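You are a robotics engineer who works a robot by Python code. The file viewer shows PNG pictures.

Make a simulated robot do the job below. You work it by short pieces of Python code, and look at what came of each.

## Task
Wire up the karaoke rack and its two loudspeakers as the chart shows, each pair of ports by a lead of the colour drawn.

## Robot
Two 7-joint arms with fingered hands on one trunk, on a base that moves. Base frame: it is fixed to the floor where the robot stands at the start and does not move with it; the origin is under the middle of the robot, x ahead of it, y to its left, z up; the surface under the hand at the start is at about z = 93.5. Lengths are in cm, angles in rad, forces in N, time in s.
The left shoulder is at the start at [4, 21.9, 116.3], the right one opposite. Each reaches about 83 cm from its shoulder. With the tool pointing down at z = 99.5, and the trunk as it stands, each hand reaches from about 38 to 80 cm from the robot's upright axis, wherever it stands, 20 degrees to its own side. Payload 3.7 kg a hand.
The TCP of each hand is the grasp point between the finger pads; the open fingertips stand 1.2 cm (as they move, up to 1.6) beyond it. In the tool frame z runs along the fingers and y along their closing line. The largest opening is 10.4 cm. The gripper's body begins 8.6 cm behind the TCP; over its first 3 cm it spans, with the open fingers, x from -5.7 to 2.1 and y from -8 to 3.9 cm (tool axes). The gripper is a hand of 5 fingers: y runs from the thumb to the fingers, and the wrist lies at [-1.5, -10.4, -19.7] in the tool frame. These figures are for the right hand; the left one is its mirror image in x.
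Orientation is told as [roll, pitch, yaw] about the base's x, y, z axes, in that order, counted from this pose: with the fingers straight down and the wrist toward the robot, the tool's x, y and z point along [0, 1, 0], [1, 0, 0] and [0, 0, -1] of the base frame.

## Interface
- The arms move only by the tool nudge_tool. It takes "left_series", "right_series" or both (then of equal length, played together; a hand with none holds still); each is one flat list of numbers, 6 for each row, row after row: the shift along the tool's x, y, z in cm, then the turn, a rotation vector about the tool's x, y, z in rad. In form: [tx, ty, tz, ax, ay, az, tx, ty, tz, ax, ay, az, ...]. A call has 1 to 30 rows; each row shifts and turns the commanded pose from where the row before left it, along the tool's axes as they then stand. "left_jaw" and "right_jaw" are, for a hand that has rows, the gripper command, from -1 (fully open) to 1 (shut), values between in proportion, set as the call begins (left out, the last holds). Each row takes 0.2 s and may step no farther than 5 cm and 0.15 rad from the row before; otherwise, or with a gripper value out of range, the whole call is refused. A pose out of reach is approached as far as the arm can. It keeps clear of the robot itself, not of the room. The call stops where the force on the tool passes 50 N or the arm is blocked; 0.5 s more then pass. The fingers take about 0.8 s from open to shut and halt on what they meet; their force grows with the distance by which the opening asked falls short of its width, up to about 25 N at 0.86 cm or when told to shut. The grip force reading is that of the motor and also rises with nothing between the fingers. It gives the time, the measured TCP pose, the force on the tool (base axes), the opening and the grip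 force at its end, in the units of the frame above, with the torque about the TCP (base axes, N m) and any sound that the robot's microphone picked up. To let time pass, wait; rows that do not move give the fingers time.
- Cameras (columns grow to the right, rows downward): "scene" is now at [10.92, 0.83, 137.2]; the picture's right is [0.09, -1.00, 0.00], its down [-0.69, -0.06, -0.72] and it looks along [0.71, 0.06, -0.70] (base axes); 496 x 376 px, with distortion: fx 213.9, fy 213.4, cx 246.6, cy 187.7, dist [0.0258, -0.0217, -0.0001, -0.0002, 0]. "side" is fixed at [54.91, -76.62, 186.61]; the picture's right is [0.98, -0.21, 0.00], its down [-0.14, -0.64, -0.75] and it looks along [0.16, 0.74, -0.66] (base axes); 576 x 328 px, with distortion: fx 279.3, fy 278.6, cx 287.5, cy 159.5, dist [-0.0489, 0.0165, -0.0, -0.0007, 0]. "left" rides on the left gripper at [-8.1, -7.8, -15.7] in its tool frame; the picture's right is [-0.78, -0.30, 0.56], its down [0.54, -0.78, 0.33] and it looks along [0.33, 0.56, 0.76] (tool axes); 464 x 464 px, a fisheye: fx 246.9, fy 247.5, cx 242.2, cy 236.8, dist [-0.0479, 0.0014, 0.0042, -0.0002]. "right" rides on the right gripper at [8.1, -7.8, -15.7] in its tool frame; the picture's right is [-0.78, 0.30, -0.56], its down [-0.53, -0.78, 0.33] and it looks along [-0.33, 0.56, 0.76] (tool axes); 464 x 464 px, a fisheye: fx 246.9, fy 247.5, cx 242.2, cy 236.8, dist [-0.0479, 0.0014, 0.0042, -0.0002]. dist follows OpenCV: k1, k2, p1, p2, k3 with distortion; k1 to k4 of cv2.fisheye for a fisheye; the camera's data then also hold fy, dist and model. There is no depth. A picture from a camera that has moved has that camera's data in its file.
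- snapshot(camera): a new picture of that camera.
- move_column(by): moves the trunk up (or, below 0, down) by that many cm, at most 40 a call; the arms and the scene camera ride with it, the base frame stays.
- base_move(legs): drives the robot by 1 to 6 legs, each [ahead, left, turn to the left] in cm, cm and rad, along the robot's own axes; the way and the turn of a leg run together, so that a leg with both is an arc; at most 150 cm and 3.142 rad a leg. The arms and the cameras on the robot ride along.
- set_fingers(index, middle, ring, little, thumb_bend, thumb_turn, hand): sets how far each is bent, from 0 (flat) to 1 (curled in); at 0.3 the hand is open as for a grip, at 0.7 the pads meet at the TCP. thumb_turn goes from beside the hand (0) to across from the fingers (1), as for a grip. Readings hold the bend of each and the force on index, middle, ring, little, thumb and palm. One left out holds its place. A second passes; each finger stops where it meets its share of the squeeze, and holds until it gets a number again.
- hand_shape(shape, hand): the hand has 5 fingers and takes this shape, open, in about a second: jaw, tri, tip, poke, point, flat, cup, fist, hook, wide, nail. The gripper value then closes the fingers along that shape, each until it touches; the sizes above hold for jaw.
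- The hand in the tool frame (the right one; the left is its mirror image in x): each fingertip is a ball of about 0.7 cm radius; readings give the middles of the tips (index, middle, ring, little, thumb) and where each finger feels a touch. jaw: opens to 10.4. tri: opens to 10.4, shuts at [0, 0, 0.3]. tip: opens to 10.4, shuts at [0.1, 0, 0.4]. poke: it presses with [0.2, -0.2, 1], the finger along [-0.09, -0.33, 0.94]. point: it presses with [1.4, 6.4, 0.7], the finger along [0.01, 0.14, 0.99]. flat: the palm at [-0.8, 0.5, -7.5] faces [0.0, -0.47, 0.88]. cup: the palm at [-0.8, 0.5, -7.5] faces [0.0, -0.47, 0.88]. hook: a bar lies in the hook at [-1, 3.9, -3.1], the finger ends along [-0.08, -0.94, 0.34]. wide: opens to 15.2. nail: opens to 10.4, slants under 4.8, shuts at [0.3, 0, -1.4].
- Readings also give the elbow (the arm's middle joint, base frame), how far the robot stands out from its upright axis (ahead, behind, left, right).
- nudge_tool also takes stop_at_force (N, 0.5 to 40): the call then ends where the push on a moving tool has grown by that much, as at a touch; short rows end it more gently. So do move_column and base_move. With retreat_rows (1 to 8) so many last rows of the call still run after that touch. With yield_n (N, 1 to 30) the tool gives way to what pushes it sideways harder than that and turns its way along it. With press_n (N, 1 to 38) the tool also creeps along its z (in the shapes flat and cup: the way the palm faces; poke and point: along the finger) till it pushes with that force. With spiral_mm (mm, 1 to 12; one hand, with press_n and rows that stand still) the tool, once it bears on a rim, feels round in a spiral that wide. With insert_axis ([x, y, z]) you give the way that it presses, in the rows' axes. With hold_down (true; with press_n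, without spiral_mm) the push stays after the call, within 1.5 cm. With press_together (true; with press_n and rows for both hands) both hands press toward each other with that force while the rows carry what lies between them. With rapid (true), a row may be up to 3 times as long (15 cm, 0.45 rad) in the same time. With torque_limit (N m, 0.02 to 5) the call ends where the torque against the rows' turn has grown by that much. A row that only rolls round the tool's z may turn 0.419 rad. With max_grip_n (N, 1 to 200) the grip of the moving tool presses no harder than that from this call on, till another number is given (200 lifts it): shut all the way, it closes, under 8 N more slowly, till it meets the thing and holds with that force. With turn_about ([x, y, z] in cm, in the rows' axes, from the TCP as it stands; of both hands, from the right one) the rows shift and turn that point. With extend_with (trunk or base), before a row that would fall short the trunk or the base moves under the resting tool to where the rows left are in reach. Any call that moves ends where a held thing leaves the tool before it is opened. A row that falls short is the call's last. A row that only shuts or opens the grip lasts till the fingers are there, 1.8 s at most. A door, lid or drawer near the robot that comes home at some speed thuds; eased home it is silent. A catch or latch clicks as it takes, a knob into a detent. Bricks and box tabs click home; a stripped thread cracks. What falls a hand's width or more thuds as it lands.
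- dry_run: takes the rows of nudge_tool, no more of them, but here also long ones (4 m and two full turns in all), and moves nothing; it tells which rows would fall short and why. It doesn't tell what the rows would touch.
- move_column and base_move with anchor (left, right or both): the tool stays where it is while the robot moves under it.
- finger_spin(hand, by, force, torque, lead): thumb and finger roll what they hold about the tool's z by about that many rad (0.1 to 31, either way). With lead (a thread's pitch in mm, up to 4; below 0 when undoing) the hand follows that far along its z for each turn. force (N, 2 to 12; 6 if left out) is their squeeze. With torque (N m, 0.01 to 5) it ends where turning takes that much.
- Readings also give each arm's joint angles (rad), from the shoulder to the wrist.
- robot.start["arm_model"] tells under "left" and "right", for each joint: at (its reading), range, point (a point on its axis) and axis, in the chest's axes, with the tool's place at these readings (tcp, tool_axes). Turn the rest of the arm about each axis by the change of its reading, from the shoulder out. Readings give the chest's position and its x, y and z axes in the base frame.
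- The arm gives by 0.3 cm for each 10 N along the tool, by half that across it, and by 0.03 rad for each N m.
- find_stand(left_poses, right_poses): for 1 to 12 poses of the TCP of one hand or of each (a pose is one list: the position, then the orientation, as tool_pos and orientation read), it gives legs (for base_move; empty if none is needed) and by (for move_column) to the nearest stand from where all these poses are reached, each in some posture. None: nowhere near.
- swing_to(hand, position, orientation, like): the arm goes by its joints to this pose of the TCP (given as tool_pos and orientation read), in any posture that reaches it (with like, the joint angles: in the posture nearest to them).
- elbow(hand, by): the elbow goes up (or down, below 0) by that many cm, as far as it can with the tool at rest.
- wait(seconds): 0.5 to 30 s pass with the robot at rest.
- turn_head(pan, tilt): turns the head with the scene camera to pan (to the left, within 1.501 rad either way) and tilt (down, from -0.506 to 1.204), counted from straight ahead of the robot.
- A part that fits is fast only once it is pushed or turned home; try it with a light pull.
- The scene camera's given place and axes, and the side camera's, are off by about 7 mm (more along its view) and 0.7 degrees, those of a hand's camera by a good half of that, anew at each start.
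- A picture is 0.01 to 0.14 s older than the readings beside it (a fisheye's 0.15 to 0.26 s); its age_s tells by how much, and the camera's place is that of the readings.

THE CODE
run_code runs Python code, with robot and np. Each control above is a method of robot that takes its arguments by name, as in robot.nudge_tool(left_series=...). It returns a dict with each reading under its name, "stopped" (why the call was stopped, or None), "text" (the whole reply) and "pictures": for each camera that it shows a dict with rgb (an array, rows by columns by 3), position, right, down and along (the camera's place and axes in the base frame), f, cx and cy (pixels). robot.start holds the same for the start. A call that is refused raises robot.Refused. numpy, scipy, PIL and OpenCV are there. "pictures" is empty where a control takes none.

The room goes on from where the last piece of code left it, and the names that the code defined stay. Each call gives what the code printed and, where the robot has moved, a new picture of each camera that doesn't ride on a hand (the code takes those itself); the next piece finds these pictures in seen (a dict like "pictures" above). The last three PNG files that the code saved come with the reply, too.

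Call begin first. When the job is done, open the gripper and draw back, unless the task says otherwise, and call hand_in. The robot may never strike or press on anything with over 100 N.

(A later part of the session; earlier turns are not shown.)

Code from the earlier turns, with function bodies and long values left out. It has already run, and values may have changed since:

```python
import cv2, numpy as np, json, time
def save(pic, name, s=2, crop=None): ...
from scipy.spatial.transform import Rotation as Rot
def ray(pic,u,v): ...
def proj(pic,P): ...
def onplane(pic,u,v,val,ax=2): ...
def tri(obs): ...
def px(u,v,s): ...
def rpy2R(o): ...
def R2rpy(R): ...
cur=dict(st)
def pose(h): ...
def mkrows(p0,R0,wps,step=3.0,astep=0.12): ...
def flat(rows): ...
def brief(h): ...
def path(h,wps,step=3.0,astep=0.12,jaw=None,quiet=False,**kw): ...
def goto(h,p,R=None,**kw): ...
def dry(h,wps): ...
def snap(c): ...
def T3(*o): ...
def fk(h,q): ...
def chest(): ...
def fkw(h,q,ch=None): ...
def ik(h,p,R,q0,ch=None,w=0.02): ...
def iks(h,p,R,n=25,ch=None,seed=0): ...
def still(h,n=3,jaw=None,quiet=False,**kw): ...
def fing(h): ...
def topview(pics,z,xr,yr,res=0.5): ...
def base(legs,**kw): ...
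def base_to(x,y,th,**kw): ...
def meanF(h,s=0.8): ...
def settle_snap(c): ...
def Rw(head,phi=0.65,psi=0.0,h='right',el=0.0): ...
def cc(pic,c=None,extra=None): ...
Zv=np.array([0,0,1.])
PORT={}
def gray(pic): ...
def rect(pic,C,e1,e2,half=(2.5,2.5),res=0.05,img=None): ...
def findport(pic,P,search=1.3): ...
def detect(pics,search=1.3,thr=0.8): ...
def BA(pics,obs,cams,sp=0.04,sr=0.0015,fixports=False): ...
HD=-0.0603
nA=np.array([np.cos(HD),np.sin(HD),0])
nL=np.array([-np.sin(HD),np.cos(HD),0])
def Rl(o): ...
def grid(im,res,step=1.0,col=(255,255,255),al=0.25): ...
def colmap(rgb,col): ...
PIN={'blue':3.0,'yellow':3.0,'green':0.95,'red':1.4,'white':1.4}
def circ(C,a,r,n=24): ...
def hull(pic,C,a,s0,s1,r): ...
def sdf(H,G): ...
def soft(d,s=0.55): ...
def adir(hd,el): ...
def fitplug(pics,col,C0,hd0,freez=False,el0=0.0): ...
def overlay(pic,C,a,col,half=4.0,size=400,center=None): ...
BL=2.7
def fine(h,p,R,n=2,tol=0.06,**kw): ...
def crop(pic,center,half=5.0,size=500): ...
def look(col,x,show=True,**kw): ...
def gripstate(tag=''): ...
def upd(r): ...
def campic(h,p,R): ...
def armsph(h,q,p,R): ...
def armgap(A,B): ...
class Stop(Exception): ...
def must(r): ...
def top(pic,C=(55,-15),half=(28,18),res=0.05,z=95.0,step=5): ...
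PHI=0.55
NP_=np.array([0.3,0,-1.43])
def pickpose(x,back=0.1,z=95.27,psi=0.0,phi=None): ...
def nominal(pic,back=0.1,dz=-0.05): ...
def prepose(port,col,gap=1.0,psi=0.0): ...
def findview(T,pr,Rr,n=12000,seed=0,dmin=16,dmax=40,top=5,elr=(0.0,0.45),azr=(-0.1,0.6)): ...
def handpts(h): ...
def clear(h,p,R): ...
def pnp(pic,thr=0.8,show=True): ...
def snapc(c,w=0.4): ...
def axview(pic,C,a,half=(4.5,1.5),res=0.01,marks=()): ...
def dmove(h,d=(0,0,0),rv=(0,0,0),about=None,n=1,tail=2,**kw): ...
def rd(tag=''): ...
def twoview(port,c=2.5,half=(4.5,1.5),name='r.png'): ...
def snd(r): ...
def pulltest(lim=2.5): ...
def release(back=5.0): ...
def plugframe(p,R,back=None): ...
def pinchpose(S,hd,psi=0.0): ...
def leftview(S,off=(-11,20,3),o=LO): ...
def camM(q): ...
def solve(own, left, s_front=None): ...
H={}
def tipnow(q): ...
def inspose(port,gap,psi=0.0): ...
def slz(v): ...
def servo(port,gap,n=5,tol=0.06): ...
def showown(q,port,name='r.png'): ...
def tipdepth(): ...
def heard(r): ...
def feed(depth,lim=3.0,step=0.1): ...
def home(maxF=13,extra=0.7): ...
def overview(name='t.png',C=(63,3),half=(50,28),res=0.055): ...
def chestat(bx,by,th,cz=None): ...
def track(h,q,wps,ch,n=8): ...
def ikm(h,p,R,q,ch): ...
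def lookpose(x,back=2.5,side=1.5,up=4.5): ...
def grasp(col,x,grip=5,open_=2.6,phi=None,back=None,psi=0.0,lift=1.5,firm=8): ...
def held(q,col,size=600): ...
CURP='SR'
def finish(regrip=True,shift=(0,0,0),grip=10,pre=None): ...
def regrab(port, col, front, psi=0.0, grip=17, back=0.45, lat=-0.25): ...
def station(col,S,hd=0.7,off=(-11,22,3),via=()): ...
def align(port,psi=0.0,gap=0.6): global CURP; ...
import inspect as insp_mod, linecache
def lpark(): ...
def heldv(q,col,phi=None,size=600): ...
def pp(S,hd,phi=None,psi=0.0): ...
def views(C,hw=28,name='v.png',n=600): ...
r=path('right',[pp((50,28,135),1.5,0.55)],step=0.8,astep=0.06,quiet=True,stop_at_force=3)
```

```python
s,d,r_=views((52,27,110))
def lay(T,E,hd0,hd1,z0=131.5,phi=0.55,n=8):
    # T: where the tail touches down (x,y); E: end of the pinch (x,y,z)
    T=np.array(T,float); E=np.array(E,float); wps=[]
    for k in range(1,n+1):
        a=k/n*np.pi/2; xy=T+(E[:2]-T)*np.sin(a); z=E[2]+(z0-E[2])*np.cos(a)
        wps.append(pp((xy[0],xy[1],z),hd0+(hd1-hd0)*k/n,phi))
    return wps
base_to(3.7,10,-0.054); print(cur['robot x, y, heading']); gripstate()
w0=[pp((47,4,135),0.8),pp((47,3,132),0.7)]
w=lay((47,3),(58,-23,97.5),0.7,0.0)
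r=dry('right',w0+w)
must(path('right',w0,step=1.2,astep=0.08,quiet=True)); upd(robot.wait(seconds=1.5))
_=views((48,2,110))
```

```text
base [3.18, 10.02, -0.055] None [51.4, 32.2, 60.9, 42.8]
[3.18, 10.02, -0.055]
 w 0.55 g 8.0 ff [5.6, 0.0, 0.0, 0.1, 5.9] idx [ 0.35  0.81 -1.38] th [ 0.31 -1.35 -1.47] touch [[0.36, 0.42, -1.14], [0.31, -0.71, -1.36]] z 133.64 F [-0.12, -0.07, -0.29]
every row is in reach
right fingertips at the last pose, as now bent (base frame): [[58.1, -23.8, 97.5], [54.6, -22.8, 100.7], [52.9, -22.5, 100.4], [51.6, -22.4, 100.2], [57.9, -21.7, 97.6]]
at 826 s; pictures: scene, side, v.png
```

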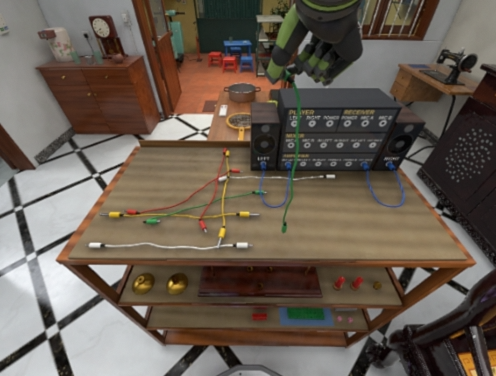

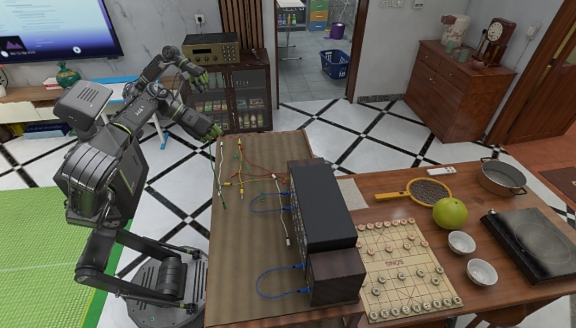

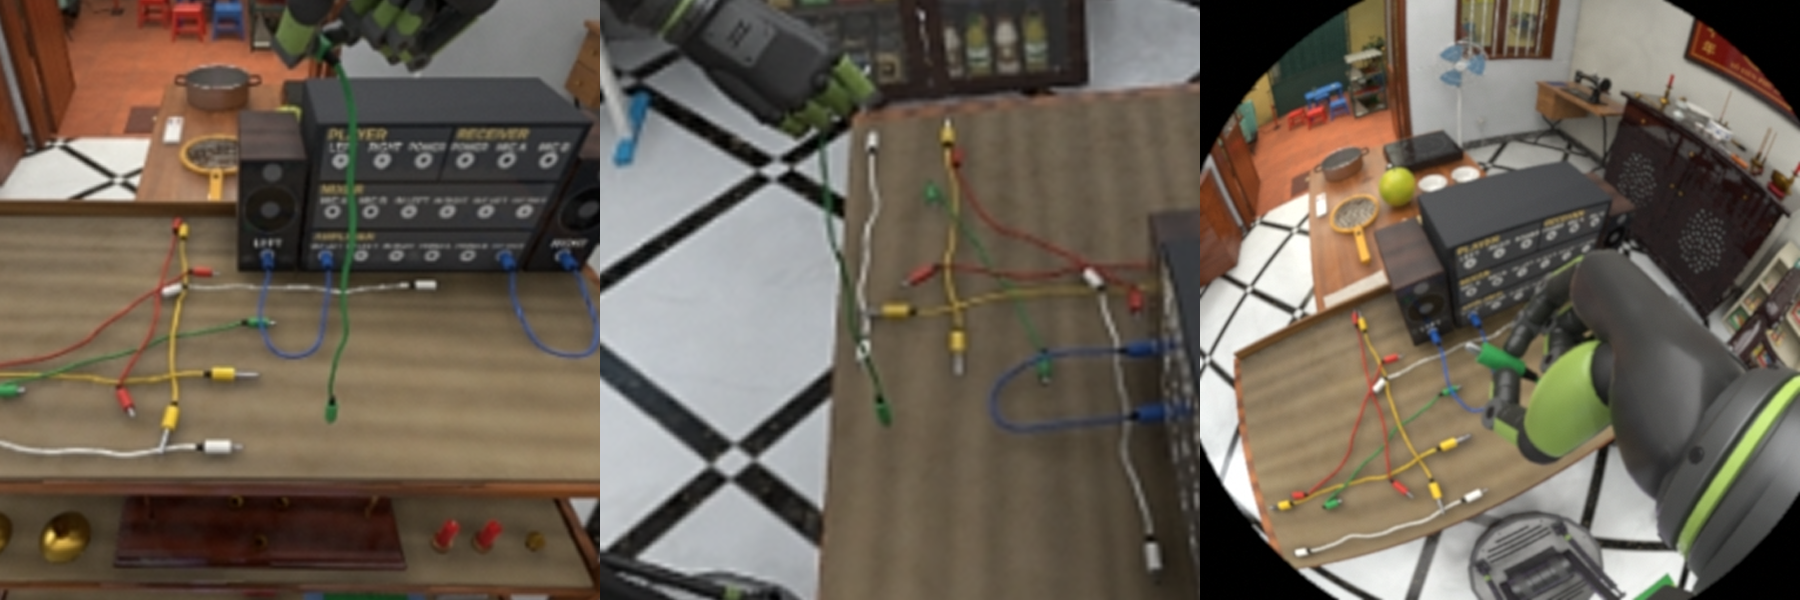

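```python
s,d,r_=_
try: print(tri([(s,(284,229)),(d,(225,206))]))
except Exception as e: print(e)
w=lay((48,4),(59,-22,98),0.7,0.0,z0=129.5)
must(path('right',[pp((48,4,130.5),0.7)]+w,step=1.2,astep=0.08,quiet=True)); still('right',2,quiet=True); gripstate()
_=views((52,-10,97))
```

```text
not enough values to unpack (expected 3, got 2)
 w 0.66 g 3.2 ff [3.2, 0.0, 0.0, 0.1, 3.2] idx [ 0.42  0.86 -1.42] th [ 0.31 -1.35 -1.47] touch [[0.42, 0.39, -1.28], [0.29, -0.66, -1.34]] z 96.5 F [-0.27, -0.36, -0.2]
at 840 s; pictures: scene, side, v.png
```

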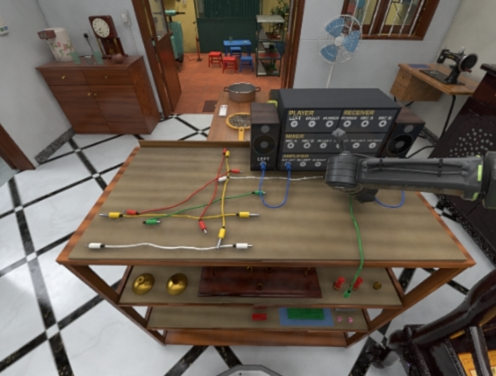

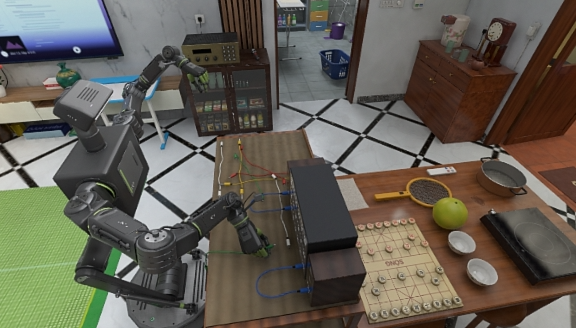

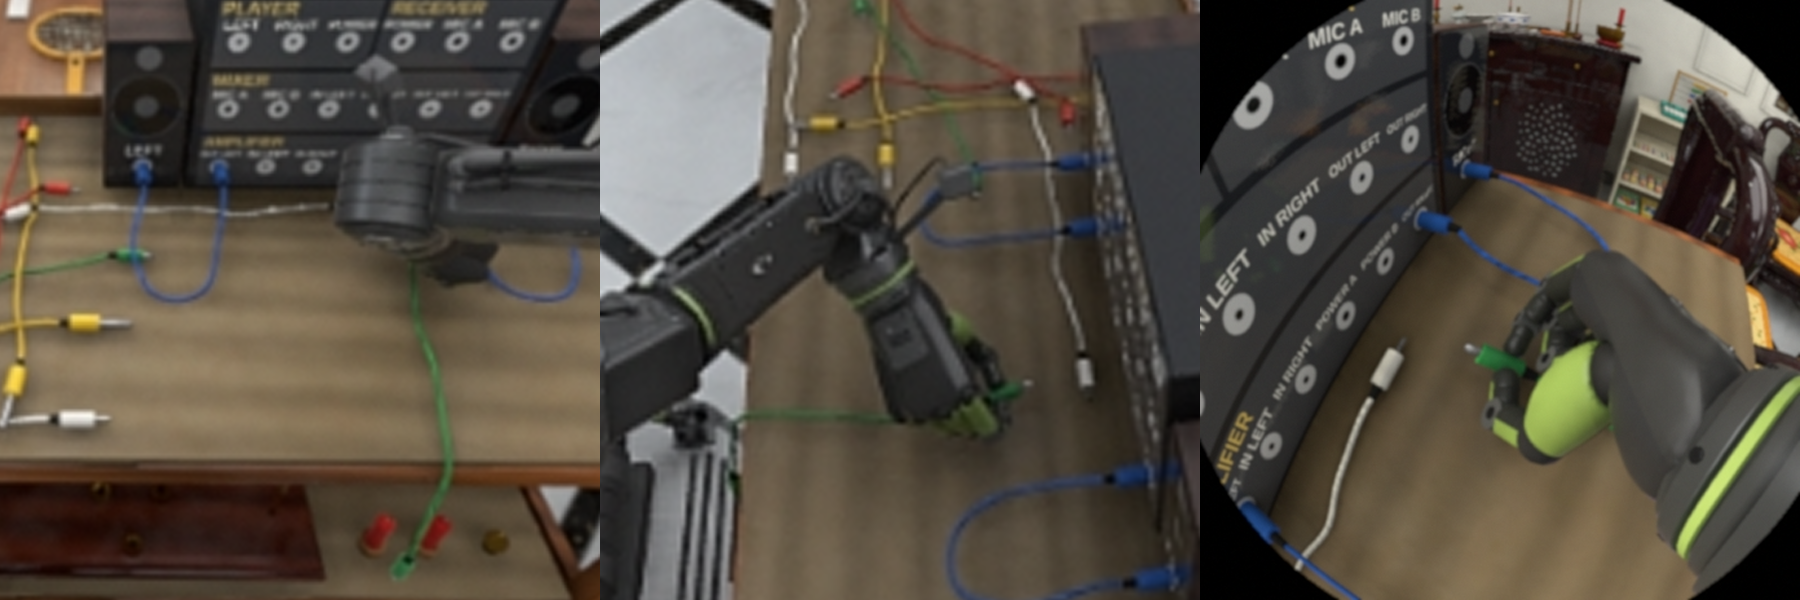

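```python
q0=cc(snap('right'))
def reseat(col,S,hd,low=2,firm=8,pn=3):
    p,R=pp((S[0],S[1],95.27),hd); ax=(R.T@-Zv).tolist()
    must(goto('right',p+[0,0,1.2],R,step=0.8,astep=0.06,quiet=True))
    r=goto('right',p+[0,0,0.1],R,step=0.15,stop_at_force=3,quiet=True); print('down',pose('right')[0]-p,r['stopped'])
    still('right',8,jaw=1,max_grip_n=low,quiet=True,press_n=pn,insert_axis=ax); gripstate('press')
    still('right',4,jaw=1,max_grip_n=5,quiet=True,press_n=2,insert_axis=ax); gripstate('5')
    still('right',3,jaw=1,max_grip_n=firm,quiet=True); gripstate('firm')
    return cc(snap('right'))
q1=reseat('green',(61.5,-24),0.0)
save(np.hstack([heldv(q0,'green'),heldv(q1,'green'),cv2.resize(q1['rgb'],(600,600))]),'r.png',1)
```

```text
down [-0.02 -0.11  0.23] None
press w 0.57 g 1.3 ff [3.2, 0.1, 0.0, 0.1, 3.2] idx [ 0.36  0.89 -1.35] th [ 0.31 -1.44 -1.47] touch [[0.34, 0.39, -1.17], [0.15, -0.71, -1.3]] z 93.99 F [0.93, 0.01, 2.03]
5 w 0.57 g 4.7 ff [5.5, 0.1, 0.1, 0.0, 5.4] idx [ 0.4   0.76 -1.48] th [ 0.25 -1.26 -1.51] touch [[0.3, 0.5, -1.15], [0.34, -0.85, -1.36]] z 93.97 F [0.55, 0.19, 2.53]
firm w 0.55 g 7.9 ff [7.7, 0.1, 0.0, 0.0, 7.7] idx [ 0.4   0.76 -1.48] th [ 0.25 -1.26 -1.51] touch [[0.29, 0.38, -1.16], [0.25, -0.86, -1.1]] z 93.97 F [1.23, 0.0, 2.33]
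at 847 s; pictures: scene, side, r.png
```

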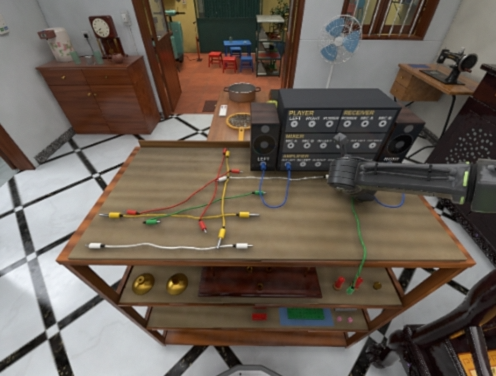

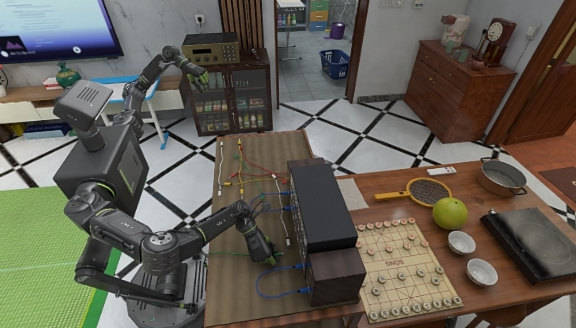

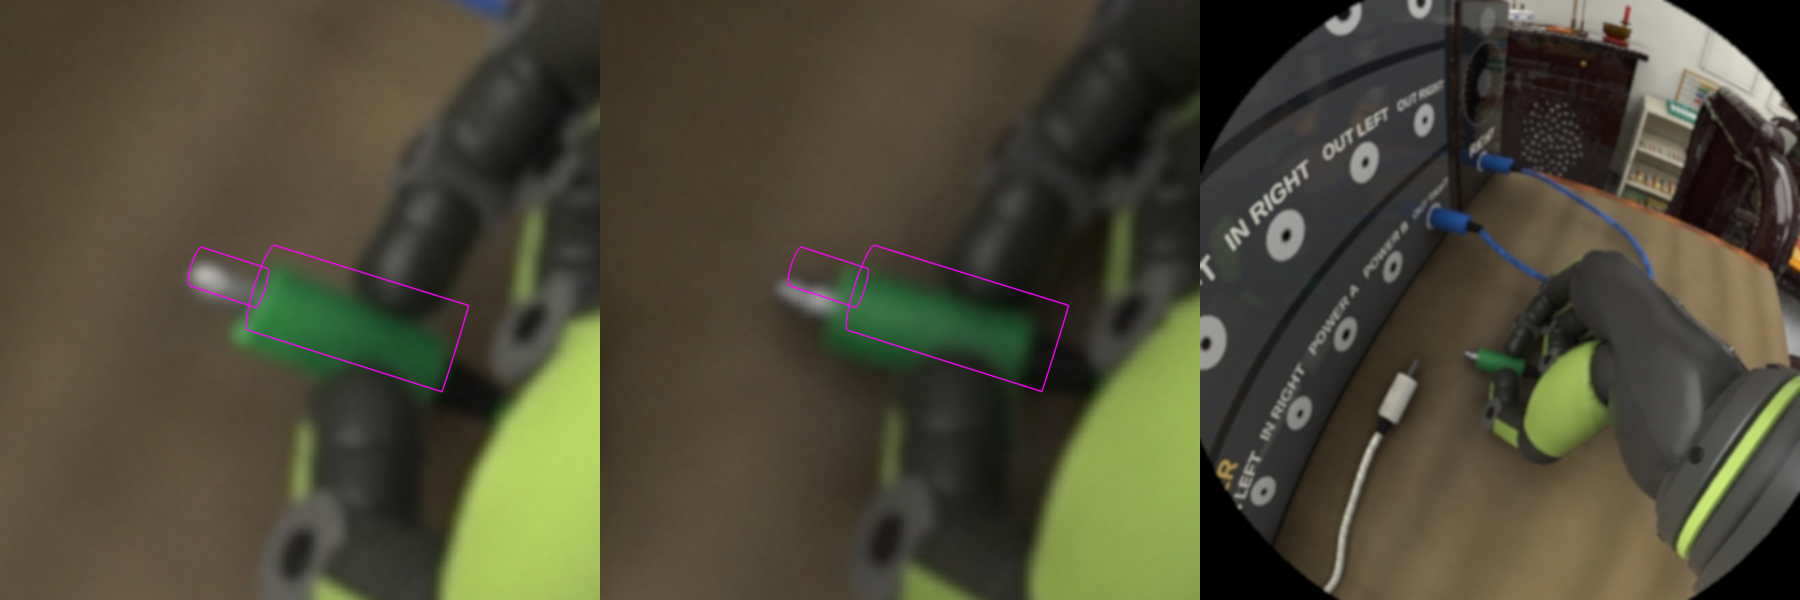

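```python
def benchfit(q,col):
    q=pnp(q,show=False) if False else q
    C,ax,lf,up=plugframe(q['tp'],q['tR']); x2,e=fitplug([q],col,C[:2],np.arctan2(ax[1],ax[0])); d=adir(x2[3],0); B=np.array([ax,lf,up])
    print('bench fit: centre',B@(x2[:3]-C),'dir',np.round(B@d,3).tolist(),'tip',B@(x2[:3]+d*(BL/2+PIN[col])-C),round(e,3)); return x2
benchfit(q1,'green')
p,R=pose('right'); must(goto('right',p+[0,0,2],R,step=0.4,quiet=True))
must(goto('left',(50,30,116),rpy2R((0.2,-0.6,-1.3)),step=4,quiet=True))
station('green',(60,-22,100.5),hd=0.7)
```

```text
bench fit: centre [ 0.27  0.15 -0.22] dir [0.989, 0.15, -0.001] tip [ 2.54  0.5  -0.22] 0.174
dist 25.0 M [[0.9, -0.43], [-0.13, 0.99]]
station w 0.48 g 8.0 ff [6.7, 0.0, 0.0, 0.0, 6.4] idx [ 0.44  0.74 -1.33] th [ 0.22 -1.32 -1.54] touch [[-0.06, 0.4, -0.91], [0.05, -0.8, -1.19]] z 99.13 F [-0.2, -0.09, -0.15]
at 861 s; pictures: scene, side, insp.png
```

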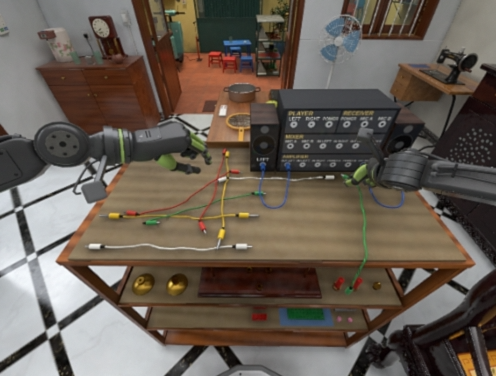

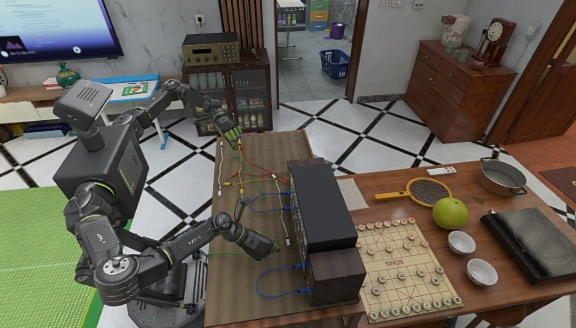

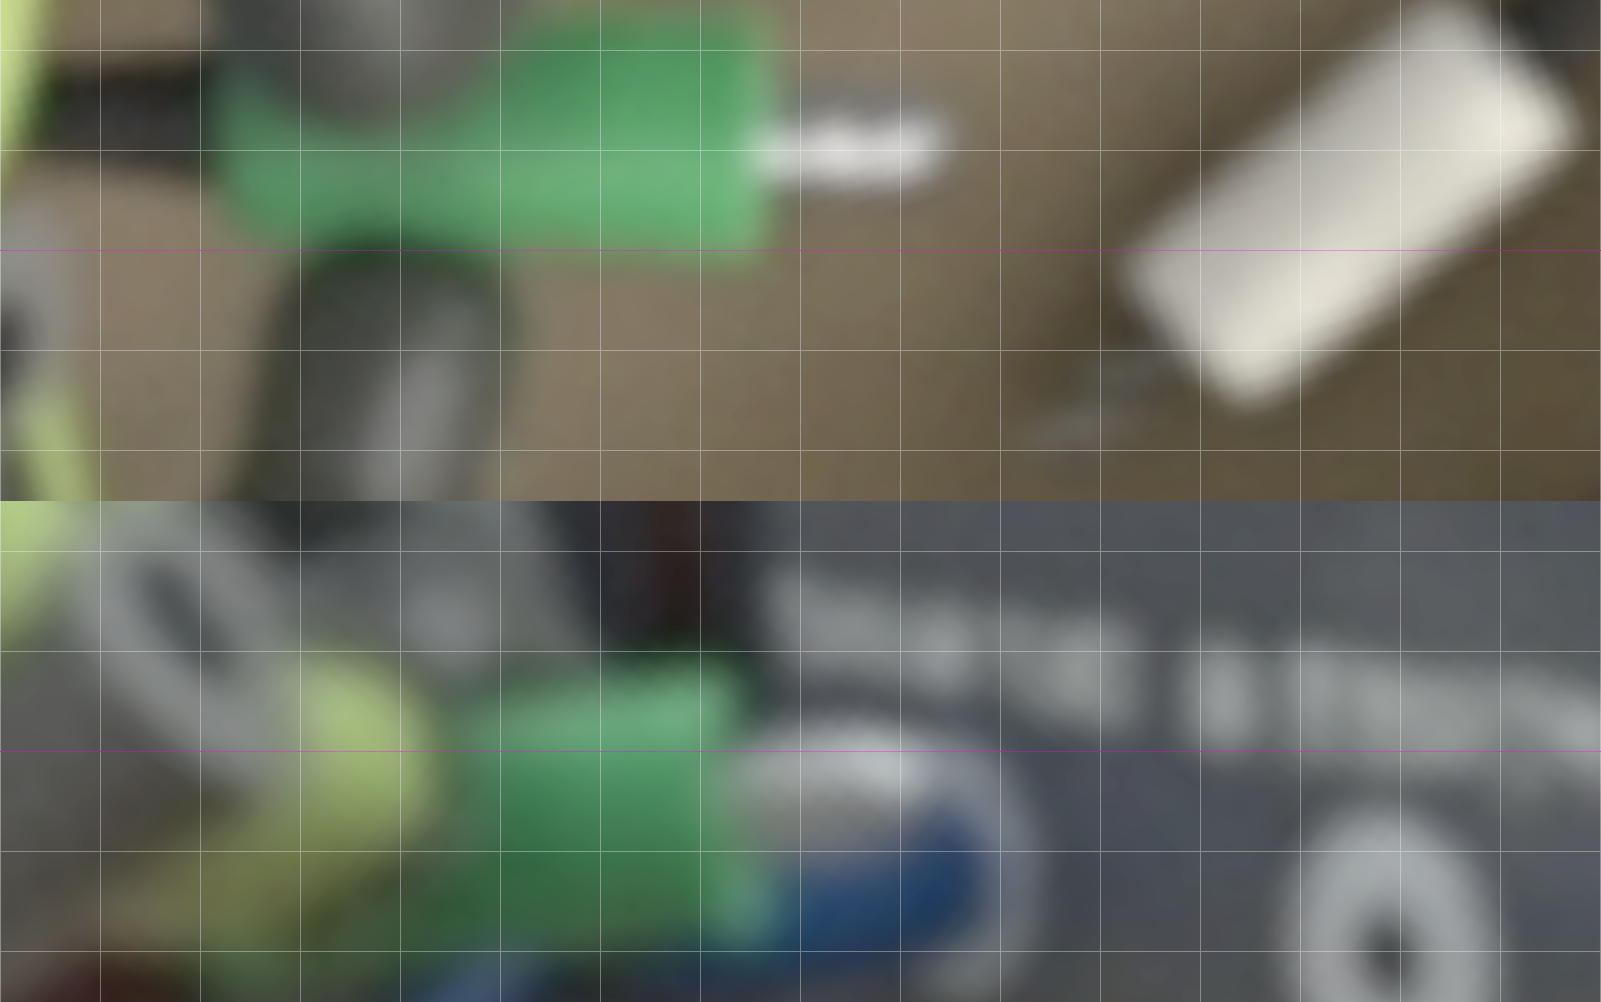

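```python
solve([(495,128),(950,140)],[(500,825),(930,778)])
MINT={'A':0.53,'M':0.3,'T':0.3,'S':0.3}
def inspose(port,gap,psi=0.0):
    R0=Rw(HD,PHI,psi); d=R0@H['dirT']; c=np.cross(d,nA); R=Rot.from_rotvec(c/max(np.linalg.norm(c),1e-9)*np.arcsin(np.linalg.norm(c))).as_matrix()@R0
    tilt=np.arctan2(R[:,2]@nA,-R[2,2]*1.0) if psi==0 else None
    if tilt is not None and tilt<MINT[port[0]]: R=Rot.from_rotvec(-nL*(MINT[port[0]]-tilt)).as_matrix()@R
    return PORT[port]-nA*gap-R@H['tipT'],R
p,R=inspose('A5',1.0); print(p,R2rpy(R),slz(R@H['dirT']),clear('right',p+nA*1.95,R), slz(p+nA*1.95+R@np.array([8.66,-8.75,-17.0])))
for off in [(-14,22,4),(-12,24,4),(-10,26,5)]:
    lp,lR=leftview(PORT['A5']-2*nA,off); print(off,lp,clear('left',lp,lR), lp+lR@np.array([1.5,-10.4,-19.7]))
print('right wrist',p+R@np.array([-1.5,-10.4,-19.7]))
```

```text
in hand: centre [-0.02  0.53 -0.31] dir [0.994, 0.019, 0.112] tip [ 2.27  0.58 -0.05]
[ 66.1  -26.35  96.65] [ 0.53  0.   -1.65] [1.   0.   0.09] (-0.3, 2.9) [ 68.56 -13.57 115.7 ]
(-14, 22, 4) [ 68.24 -15.63  98.31] (-1.3, 0.8) [ 59.9    3.79 105.51]
(-12, 24, 4) [ 70.24 -13.63  98.31] (-3.2, 0.8) [ 61.9    5.79 105.51]
(-10, 26, 5) [ 72.24 -11.63  99.31] (-5.0, 1.8) [ 63.9    7.79 106.51]
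right wrist [ 55.71 -15.1  112.9 ]
at 861 s; pictures: none, as the robot has not moved
```

```python
q,e=align('A5',gap=0.5)
```

```text
clear (-0.3, 2.9)
 tip [-0.69 -0.53 -0.17] by readings [-0.96 -0.12 -0.01] dir [-0.003, 0.089]
 tip [-0.72  0.08 -0.05] by readings [-0.86  0.52  0.  ] dir [-0.002, 0.09]
 tip [-0.56  0.08  0.07] by readings [-0.51  0.34  0.13] dir [-0.001, 0.089]
 tip [-0.56  0.07  0.07] by readings [-0.51  0.33  0.13] dir [-0.001, 0.089]
 tip [-0.46 -0.01  0.04] by readings [-0.34  0.33  0.15] dir [-0.001, 0.089]
 w 0.48 g 8.4 ff [6.5, 0.0, 0.0, 0.0, 6.2] idx [ 0.44  0.74 -1.33] th [ 0.32 -1.32 -1.46] touch [[0.06, 0.28, -0.96], [0.15, -0.72, -1.2]] z 96.81 F [-0.39, -0.35, -0.53]
at 870 s; pictures: scene, side, al.png
```

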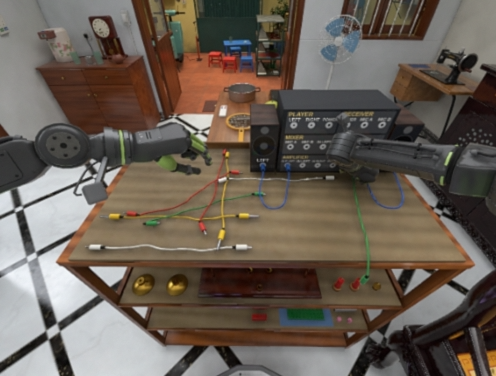

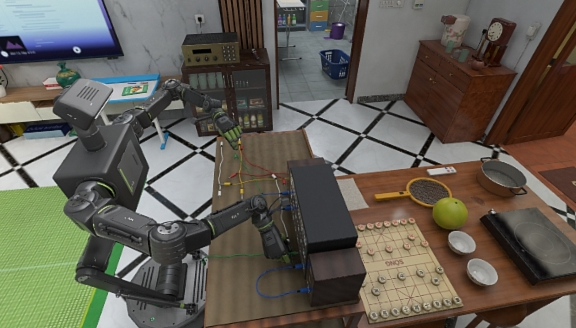

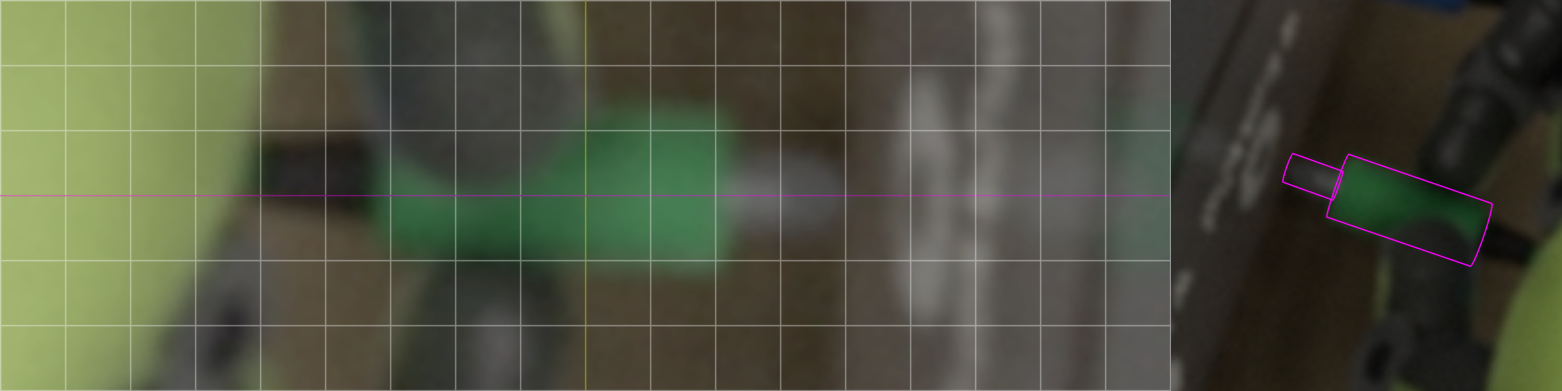

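```python
r=feed(0.6,lim=2.5,step=0.08)
q=snapc('right'); tip,d=tipnow(q); print('cam tip',slz(tip-PORT[CURP])); showown(q,CURP,'al.png'); gripstate()
```

```text
feed [0.42 0.31 0.02] F [-1.22 -0.18 -0.53] stopped
cam tip [ 0.38 -0.05  0.04]
 w 0.47 g 7.9 ff [6.7, 0.0, 0.1, 0.0, 6.3] idx [ 0.44  0.74 -1.33] th [ 0.32 -1.32 -1.46] touch [[0.12, 0.29, -0.9], [0.12, -0.79, -1.11]] z 96.68 F [-0.81, -0.39, -0.42]
at 875 s; pictures: scene, side, al.png
```

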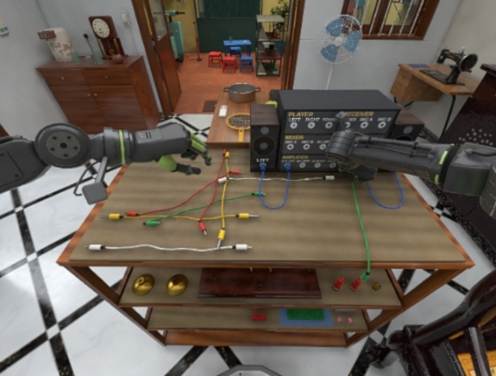

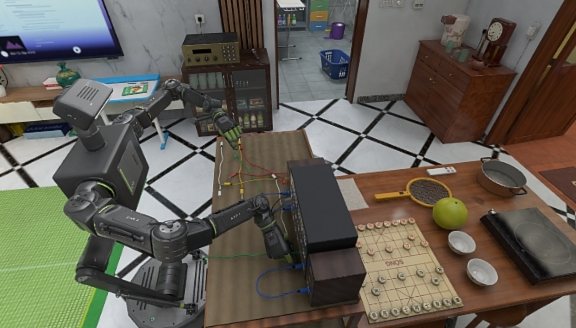

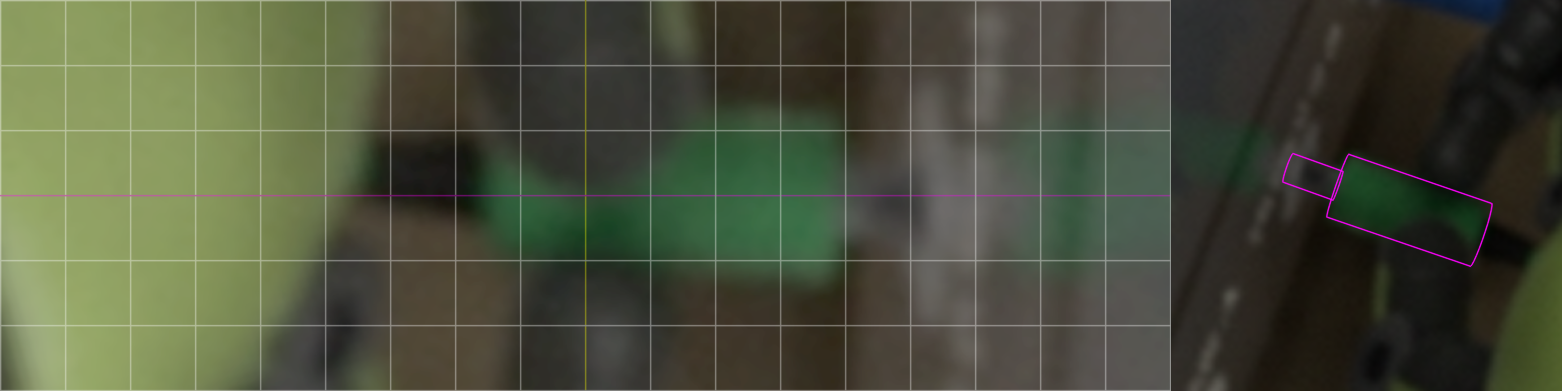

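```python
r=dmove('right',d=0.08*nA+0.15*Zv,n=2,tail=3); snd(r); print(tipdepth(),slz(np.array(r['right_mean force'])))
r=still('right',3,jaw=1,max_grip_n=14,quiet=True); snd(r); gripstate('firm')
ok=home(maxF=12,extra=0.6); print(ok)
q=snapc('right'); showown(q,CURP,'al.png'); gripstate()
```

```text
[0.46 0.24 0.28] [-3.   -0.06 -0.53]
firm w 0.47 g 7.3 ff [7.2, 0.1, 0.0, 0.0, 7.4] idx [ 0.44  0.74 -1.33] th [ 0.2  -1.31 -1.47] touch [[0.01, 0.25, -0.88], [0.03, -0.78, -1.12]] z 96.94 F [-1.8, 0.08, -0.09]
   [0.6  0.04 0.15] F [-4.17 -0.3  -0.31] w 0.41 g 13.9
   [ 0.65 -0.03  0.22] F [-6.18 -0.74 -0.47] w 0.41 g 13.9
   [0.89 0.1  0.25] F [-7.12 -0.37 -0.37] w 0.4 g 14.1
   [1.14 0.16 0.3 ] F [-5.41  0.55  0.56] w 0.38 g 14.2
   [1.31 0.24 0.22] F [-5.89  1.02  0.68] w 0.38 g 13.7
   [1.33 0.24 0.23] F [-8.06  0.07  0.87] w 0.38 g 14.3
   [2.   0.24 0.33] F [-6.36  0.1   1.58] w 0.39 g 14.4
no snap None
False
no ports
 w 0.39 g 13.6 ff [15.4, 0.0, 0.0, 0.1, 15.1] idx [ 0.54  0.81 -1.36] th [ 0.32 -1.25 -1.56] touch [[0.08, 0.32, -0.69], [-0.11, -0.96, -0.74]] z 96.99 F [-3.21, 0.02, 3.0]
at 885 s; pictures: scene, side, al.png
```

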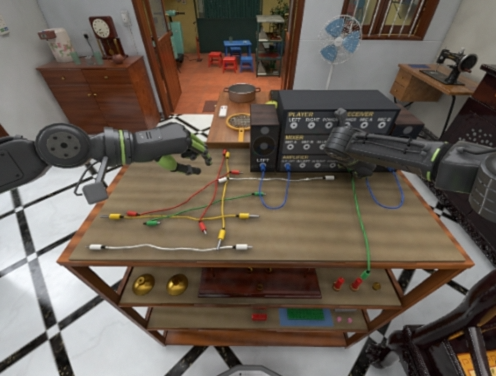

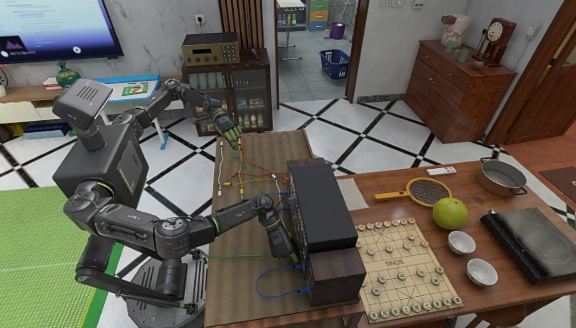

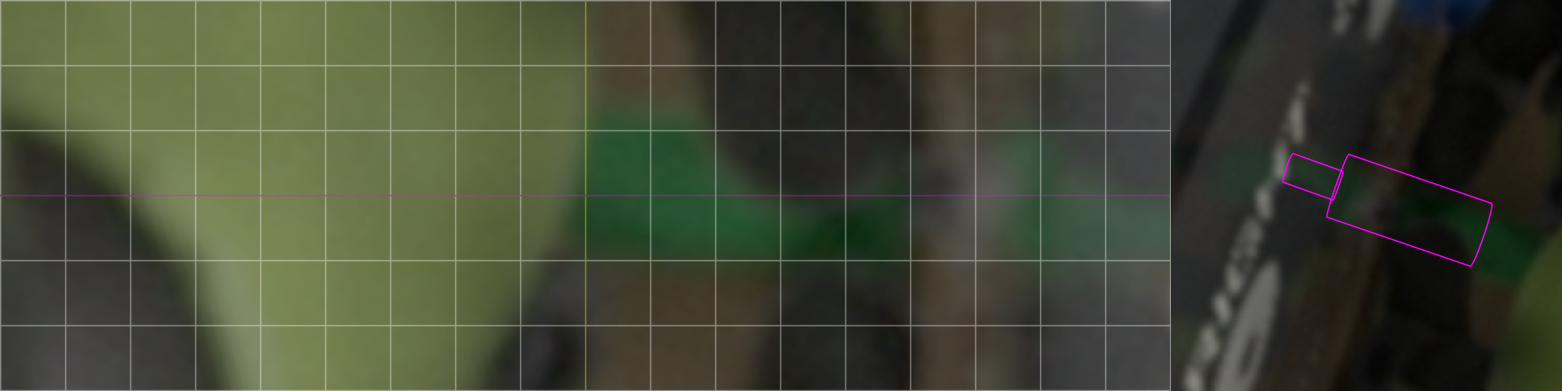

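```python
r=dmove('right',d=-0.12*nA,n=1,tail=2); snd(r); print(slz(np.array(r['right_mean force'])))
r=still('right',4,jaw=0.6,quiet=True); snd(r); gripstate('open')
r=dmove('right',d=-1.6*nA,n=3,tail=2,stop_at_force=4); snd(r); gripstate()
q=snapc('right'); save(np.hstack([axview(q,PORT[CURP]-nA*2.0,nA)[0],cv2.resize(q['rgb'],(301,301))]),'r.png',1.5)
```

```text
[-1.44 -0.6   3.47]
open w 2.16 g 0.0 ff [0.0, 0.1, 0.0, 0.0, 0.1] idx [ 0.25  1.83 -1.4 ] th [ 0.34 -1.77 -1.48] touch [] z 96.91 F [-0.42, -0.13, 1.05]
 w 2.16 g 0.0 ff [0.0, 0.0, 0.0, 0.0, 0.1] idx [ 0.25  1.83 -1.4 ] th [ 0.34 -1.77 -1.48] touch [] z 96.91 F [-0.42, 0.02, 0.03]
at 889 s; pictures: scene, side, r.png
```

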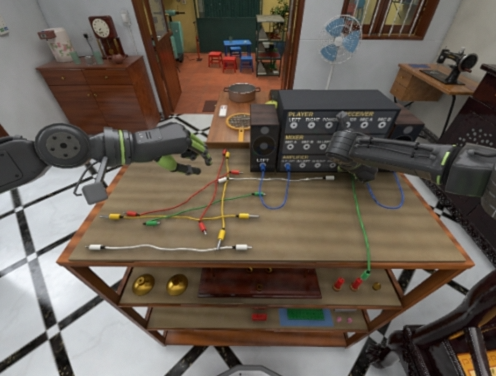

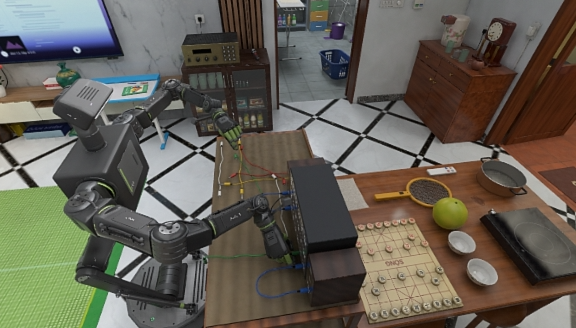

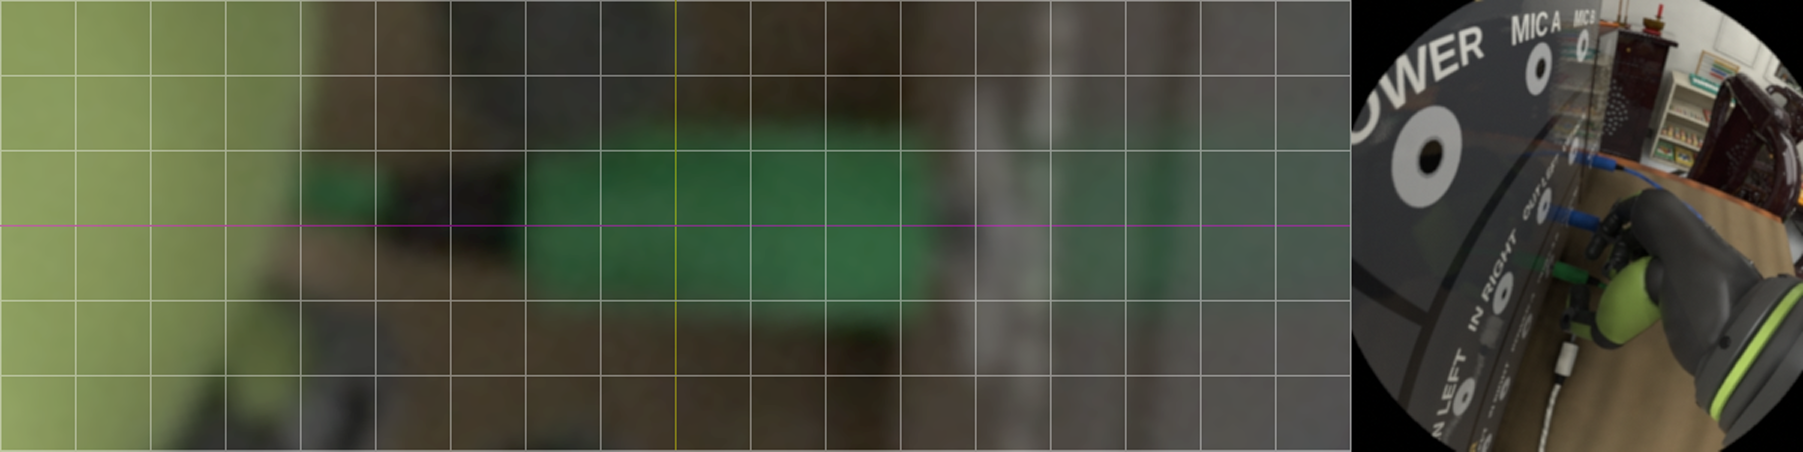

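```python
def pinchcam(q):
    q0=cc({**q,**q['raw']}) if 'raw' in q else None
def pinchnow():
    raw=snap('right'); a=cc(raw); v=camM(a).T@(a['tp']+a['tR']@NP_-a['position']); q=pnp(raw,show=False)
    return slz(q['position']+camM(q)@v-PORT[CURP]),slz(a['tp']+a['tR']@NP_-PORT[CURP]),q
def pushrear(maxF=16,travel=1.2,step=0.15):
    s0=pose('right')[0]@nA
    for i in range(20):
        F=slz(np.array(cur['right_mean force'])); side=np.clip(F[1:]*0.03,-0.08,0.08)*(np.abs(F[1:])>1.5)
        r=dmove('right',d=step*nA+side[0]*nL+side[1]*Zv,n=2,tail=3); snd(r); F=slz(np.array(r['right_mean force'])); t=pose('right')[0]@nA-s0
        print('  %.2f'%t,'F',F,'w',cur['right_gripper_width'],'g',cur['right_finger_force'])
        if heard(r): return True
        if r['stopped'] or -F[0]>maxF or t>travel: print('no snap',r['stopped']); return False
r=dmove('right',d=-1.05*nA-0.3*Zv,n=3,tail=2,stop_at_force=4); print(pinchnow()[:2])
still('right',6,jaw=1,max_grip_n=12,quiet=True); gripstate('shut')
e,e2,q=pinchnow(); print(e,e2)
save(np.hstack([axview(q,PORT[CURP]-nA*2.0,nA)[0],cv2.resize(q['rgb'],(301,301))]),'r.png',1.5)
```

```text
(array([-3.61, -0.44, -0.04]), array([-3.49, -0.31,  0.  ]))
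shut w 0.0 g 12.2 ff [11.6, 0.0, 0.1, 0.0, 10.5] idx [ 0.55  0.58 -1.3 ] th [ 0.21 -1.12 -1.41] touch [[0.71, 0.06, -0.65], [0.55, -0.73, -0.79]] z 96.59 F [-0.61, -0.27, 0.34]
[-3.69 -0.47 -0.06] [-3.61 -0.37  0.04]
at 893 s; pictures: scene, side, r.png
```

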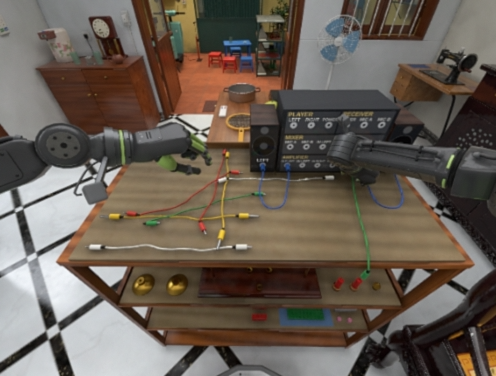

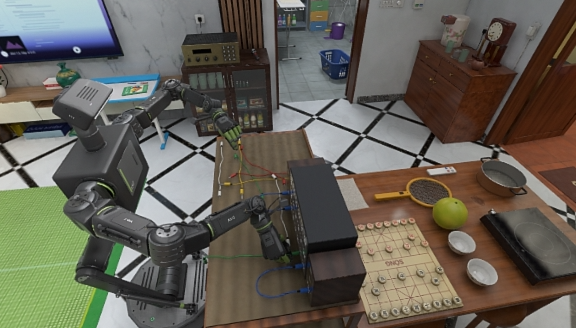

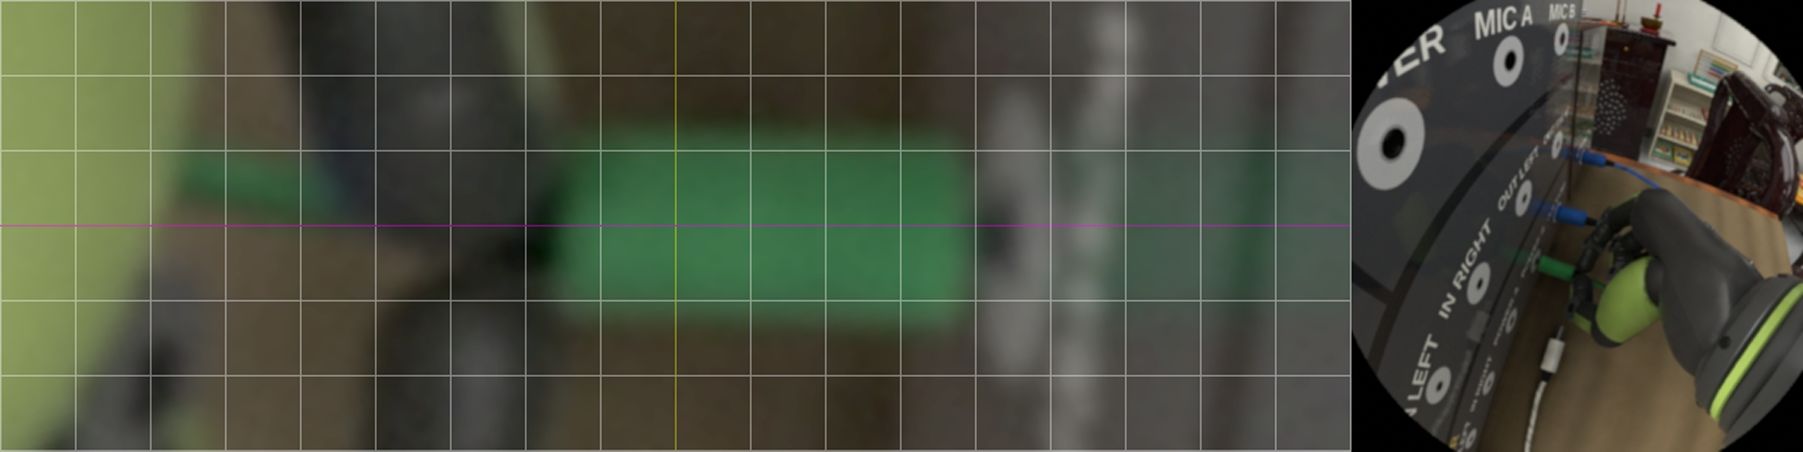

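```python
ok=pushrear(maxF=15,travel=1.1); print(ok); gripstate()
e,e2,q=pinchnow(); print(e,e2)
save(np.hstack([axview(q,PORT[CURP]-nA*2.0,nA)[0],cv2.resize(q['rgb'],(301,301))]),'r.png',1.5)
```

```text
0.04 F [-4.69 -0.72  0.38] w 0.0 g 12.3
  0.05 F [-7.35 -1.56  0.91] w 0.0 g 11.7
  0.12 F [-12.04  -0.63   0.67] w 0.0 g 12.1
  0.13 F [-13.31  -1.17   0.07] w 0.0 g 12.1
  0.22 F [-16.03  -0.61  -0.51] w 0.0 g 11.5
no snap None
False
 w 0.0 g 11.5 ff [19.7, 0.0, 0.0, 0.0, 16.5] idx [ 0.55  0.58 -1.3 ] th [ 0.35 -1.09 -1.47] touch [[0.79, 0.07, -0.56], [0.59, -0.71, -0.73]] z 96.48 F [-16.04, 0.36, -0.51]
[-3.61 -0.77 -0.13] [-3.38 -0.56 -0.07]
at 899 s; pictures: scene, side, r.png
```

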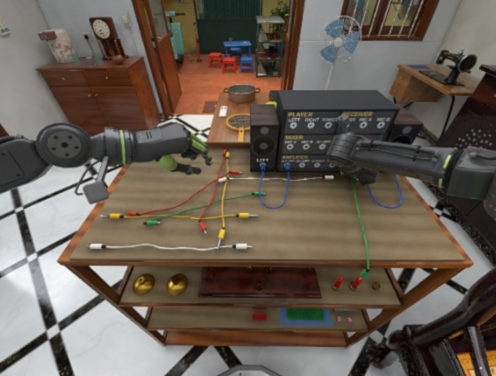

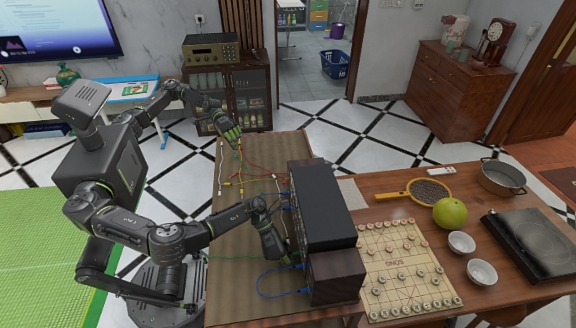

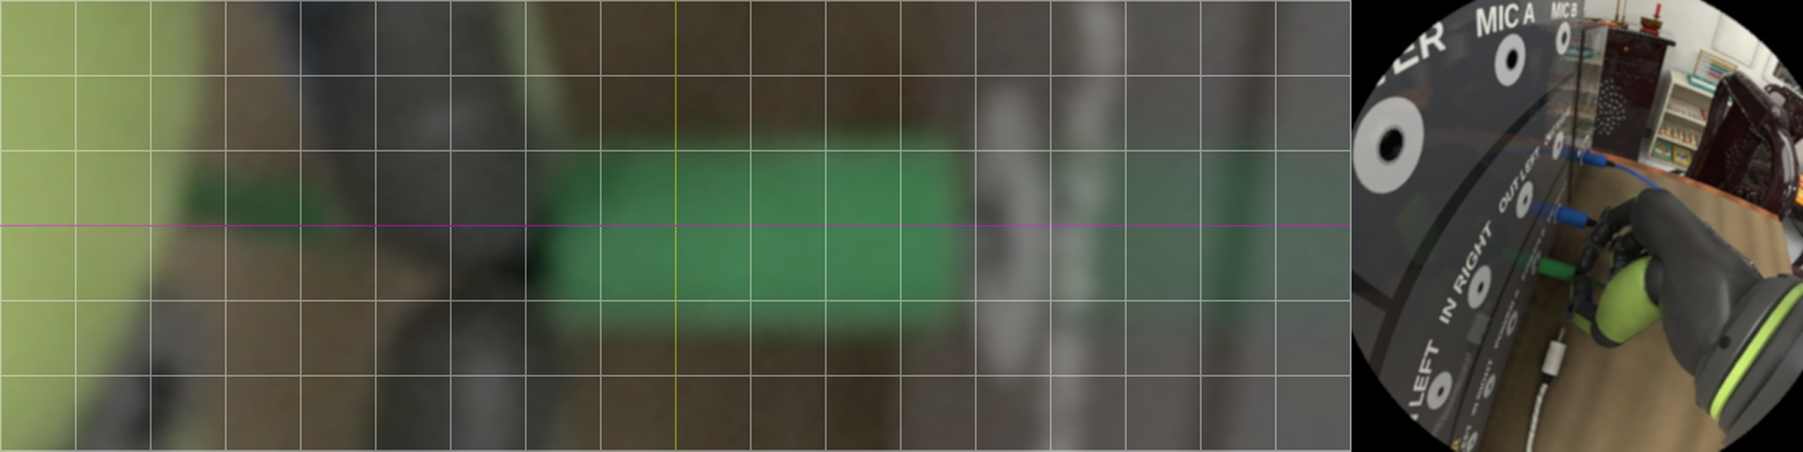

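```python
r=dmove('right',d=-0.55*nA,n=3,tail=2); snd(r); print(slz(np.array(r['right_mean force'])))
print(cur.get('heard')); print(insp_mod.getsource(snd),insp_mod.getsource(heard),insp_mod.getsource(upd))
r=still('right',3,jaw=0.52,quiet=True); snd(r); gripstate('open')
r=dmove('right',d=-0.6*nA+1.3*Zv,n=2,tail=0,stop_at_force=5); must(r)
r=dmove('right',d=-2.0*nA+0.5*Zv,n=2,tail=0)
upd(robot.wait(seconds=0.5)); raw=snap('right'); q=pnp(raw)
save(np.hstack([axview(q,PORT[CURP]-nA*2.0,nA)[0],cv2.resize(q['rgb'],(301,301))]),'r.png',1.5)
```

```text
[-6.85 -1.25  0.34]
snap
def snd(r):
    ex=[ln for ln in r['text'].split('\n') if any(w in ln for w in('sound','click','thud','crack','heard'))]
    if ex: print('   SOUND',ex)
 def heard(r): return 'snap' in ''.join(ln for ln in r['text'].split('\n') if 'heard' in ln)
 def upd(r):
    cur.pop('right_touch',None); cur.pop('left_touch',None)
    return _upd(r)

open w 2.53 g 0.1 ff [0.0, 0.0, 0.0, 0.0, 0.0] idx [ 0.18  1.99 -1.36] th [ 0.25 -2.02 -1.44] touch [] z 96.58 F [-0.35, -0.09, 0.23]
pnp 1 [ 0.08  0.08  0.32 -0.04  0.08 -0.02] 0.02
at 905 s; pictures: scene, side, r.png
```

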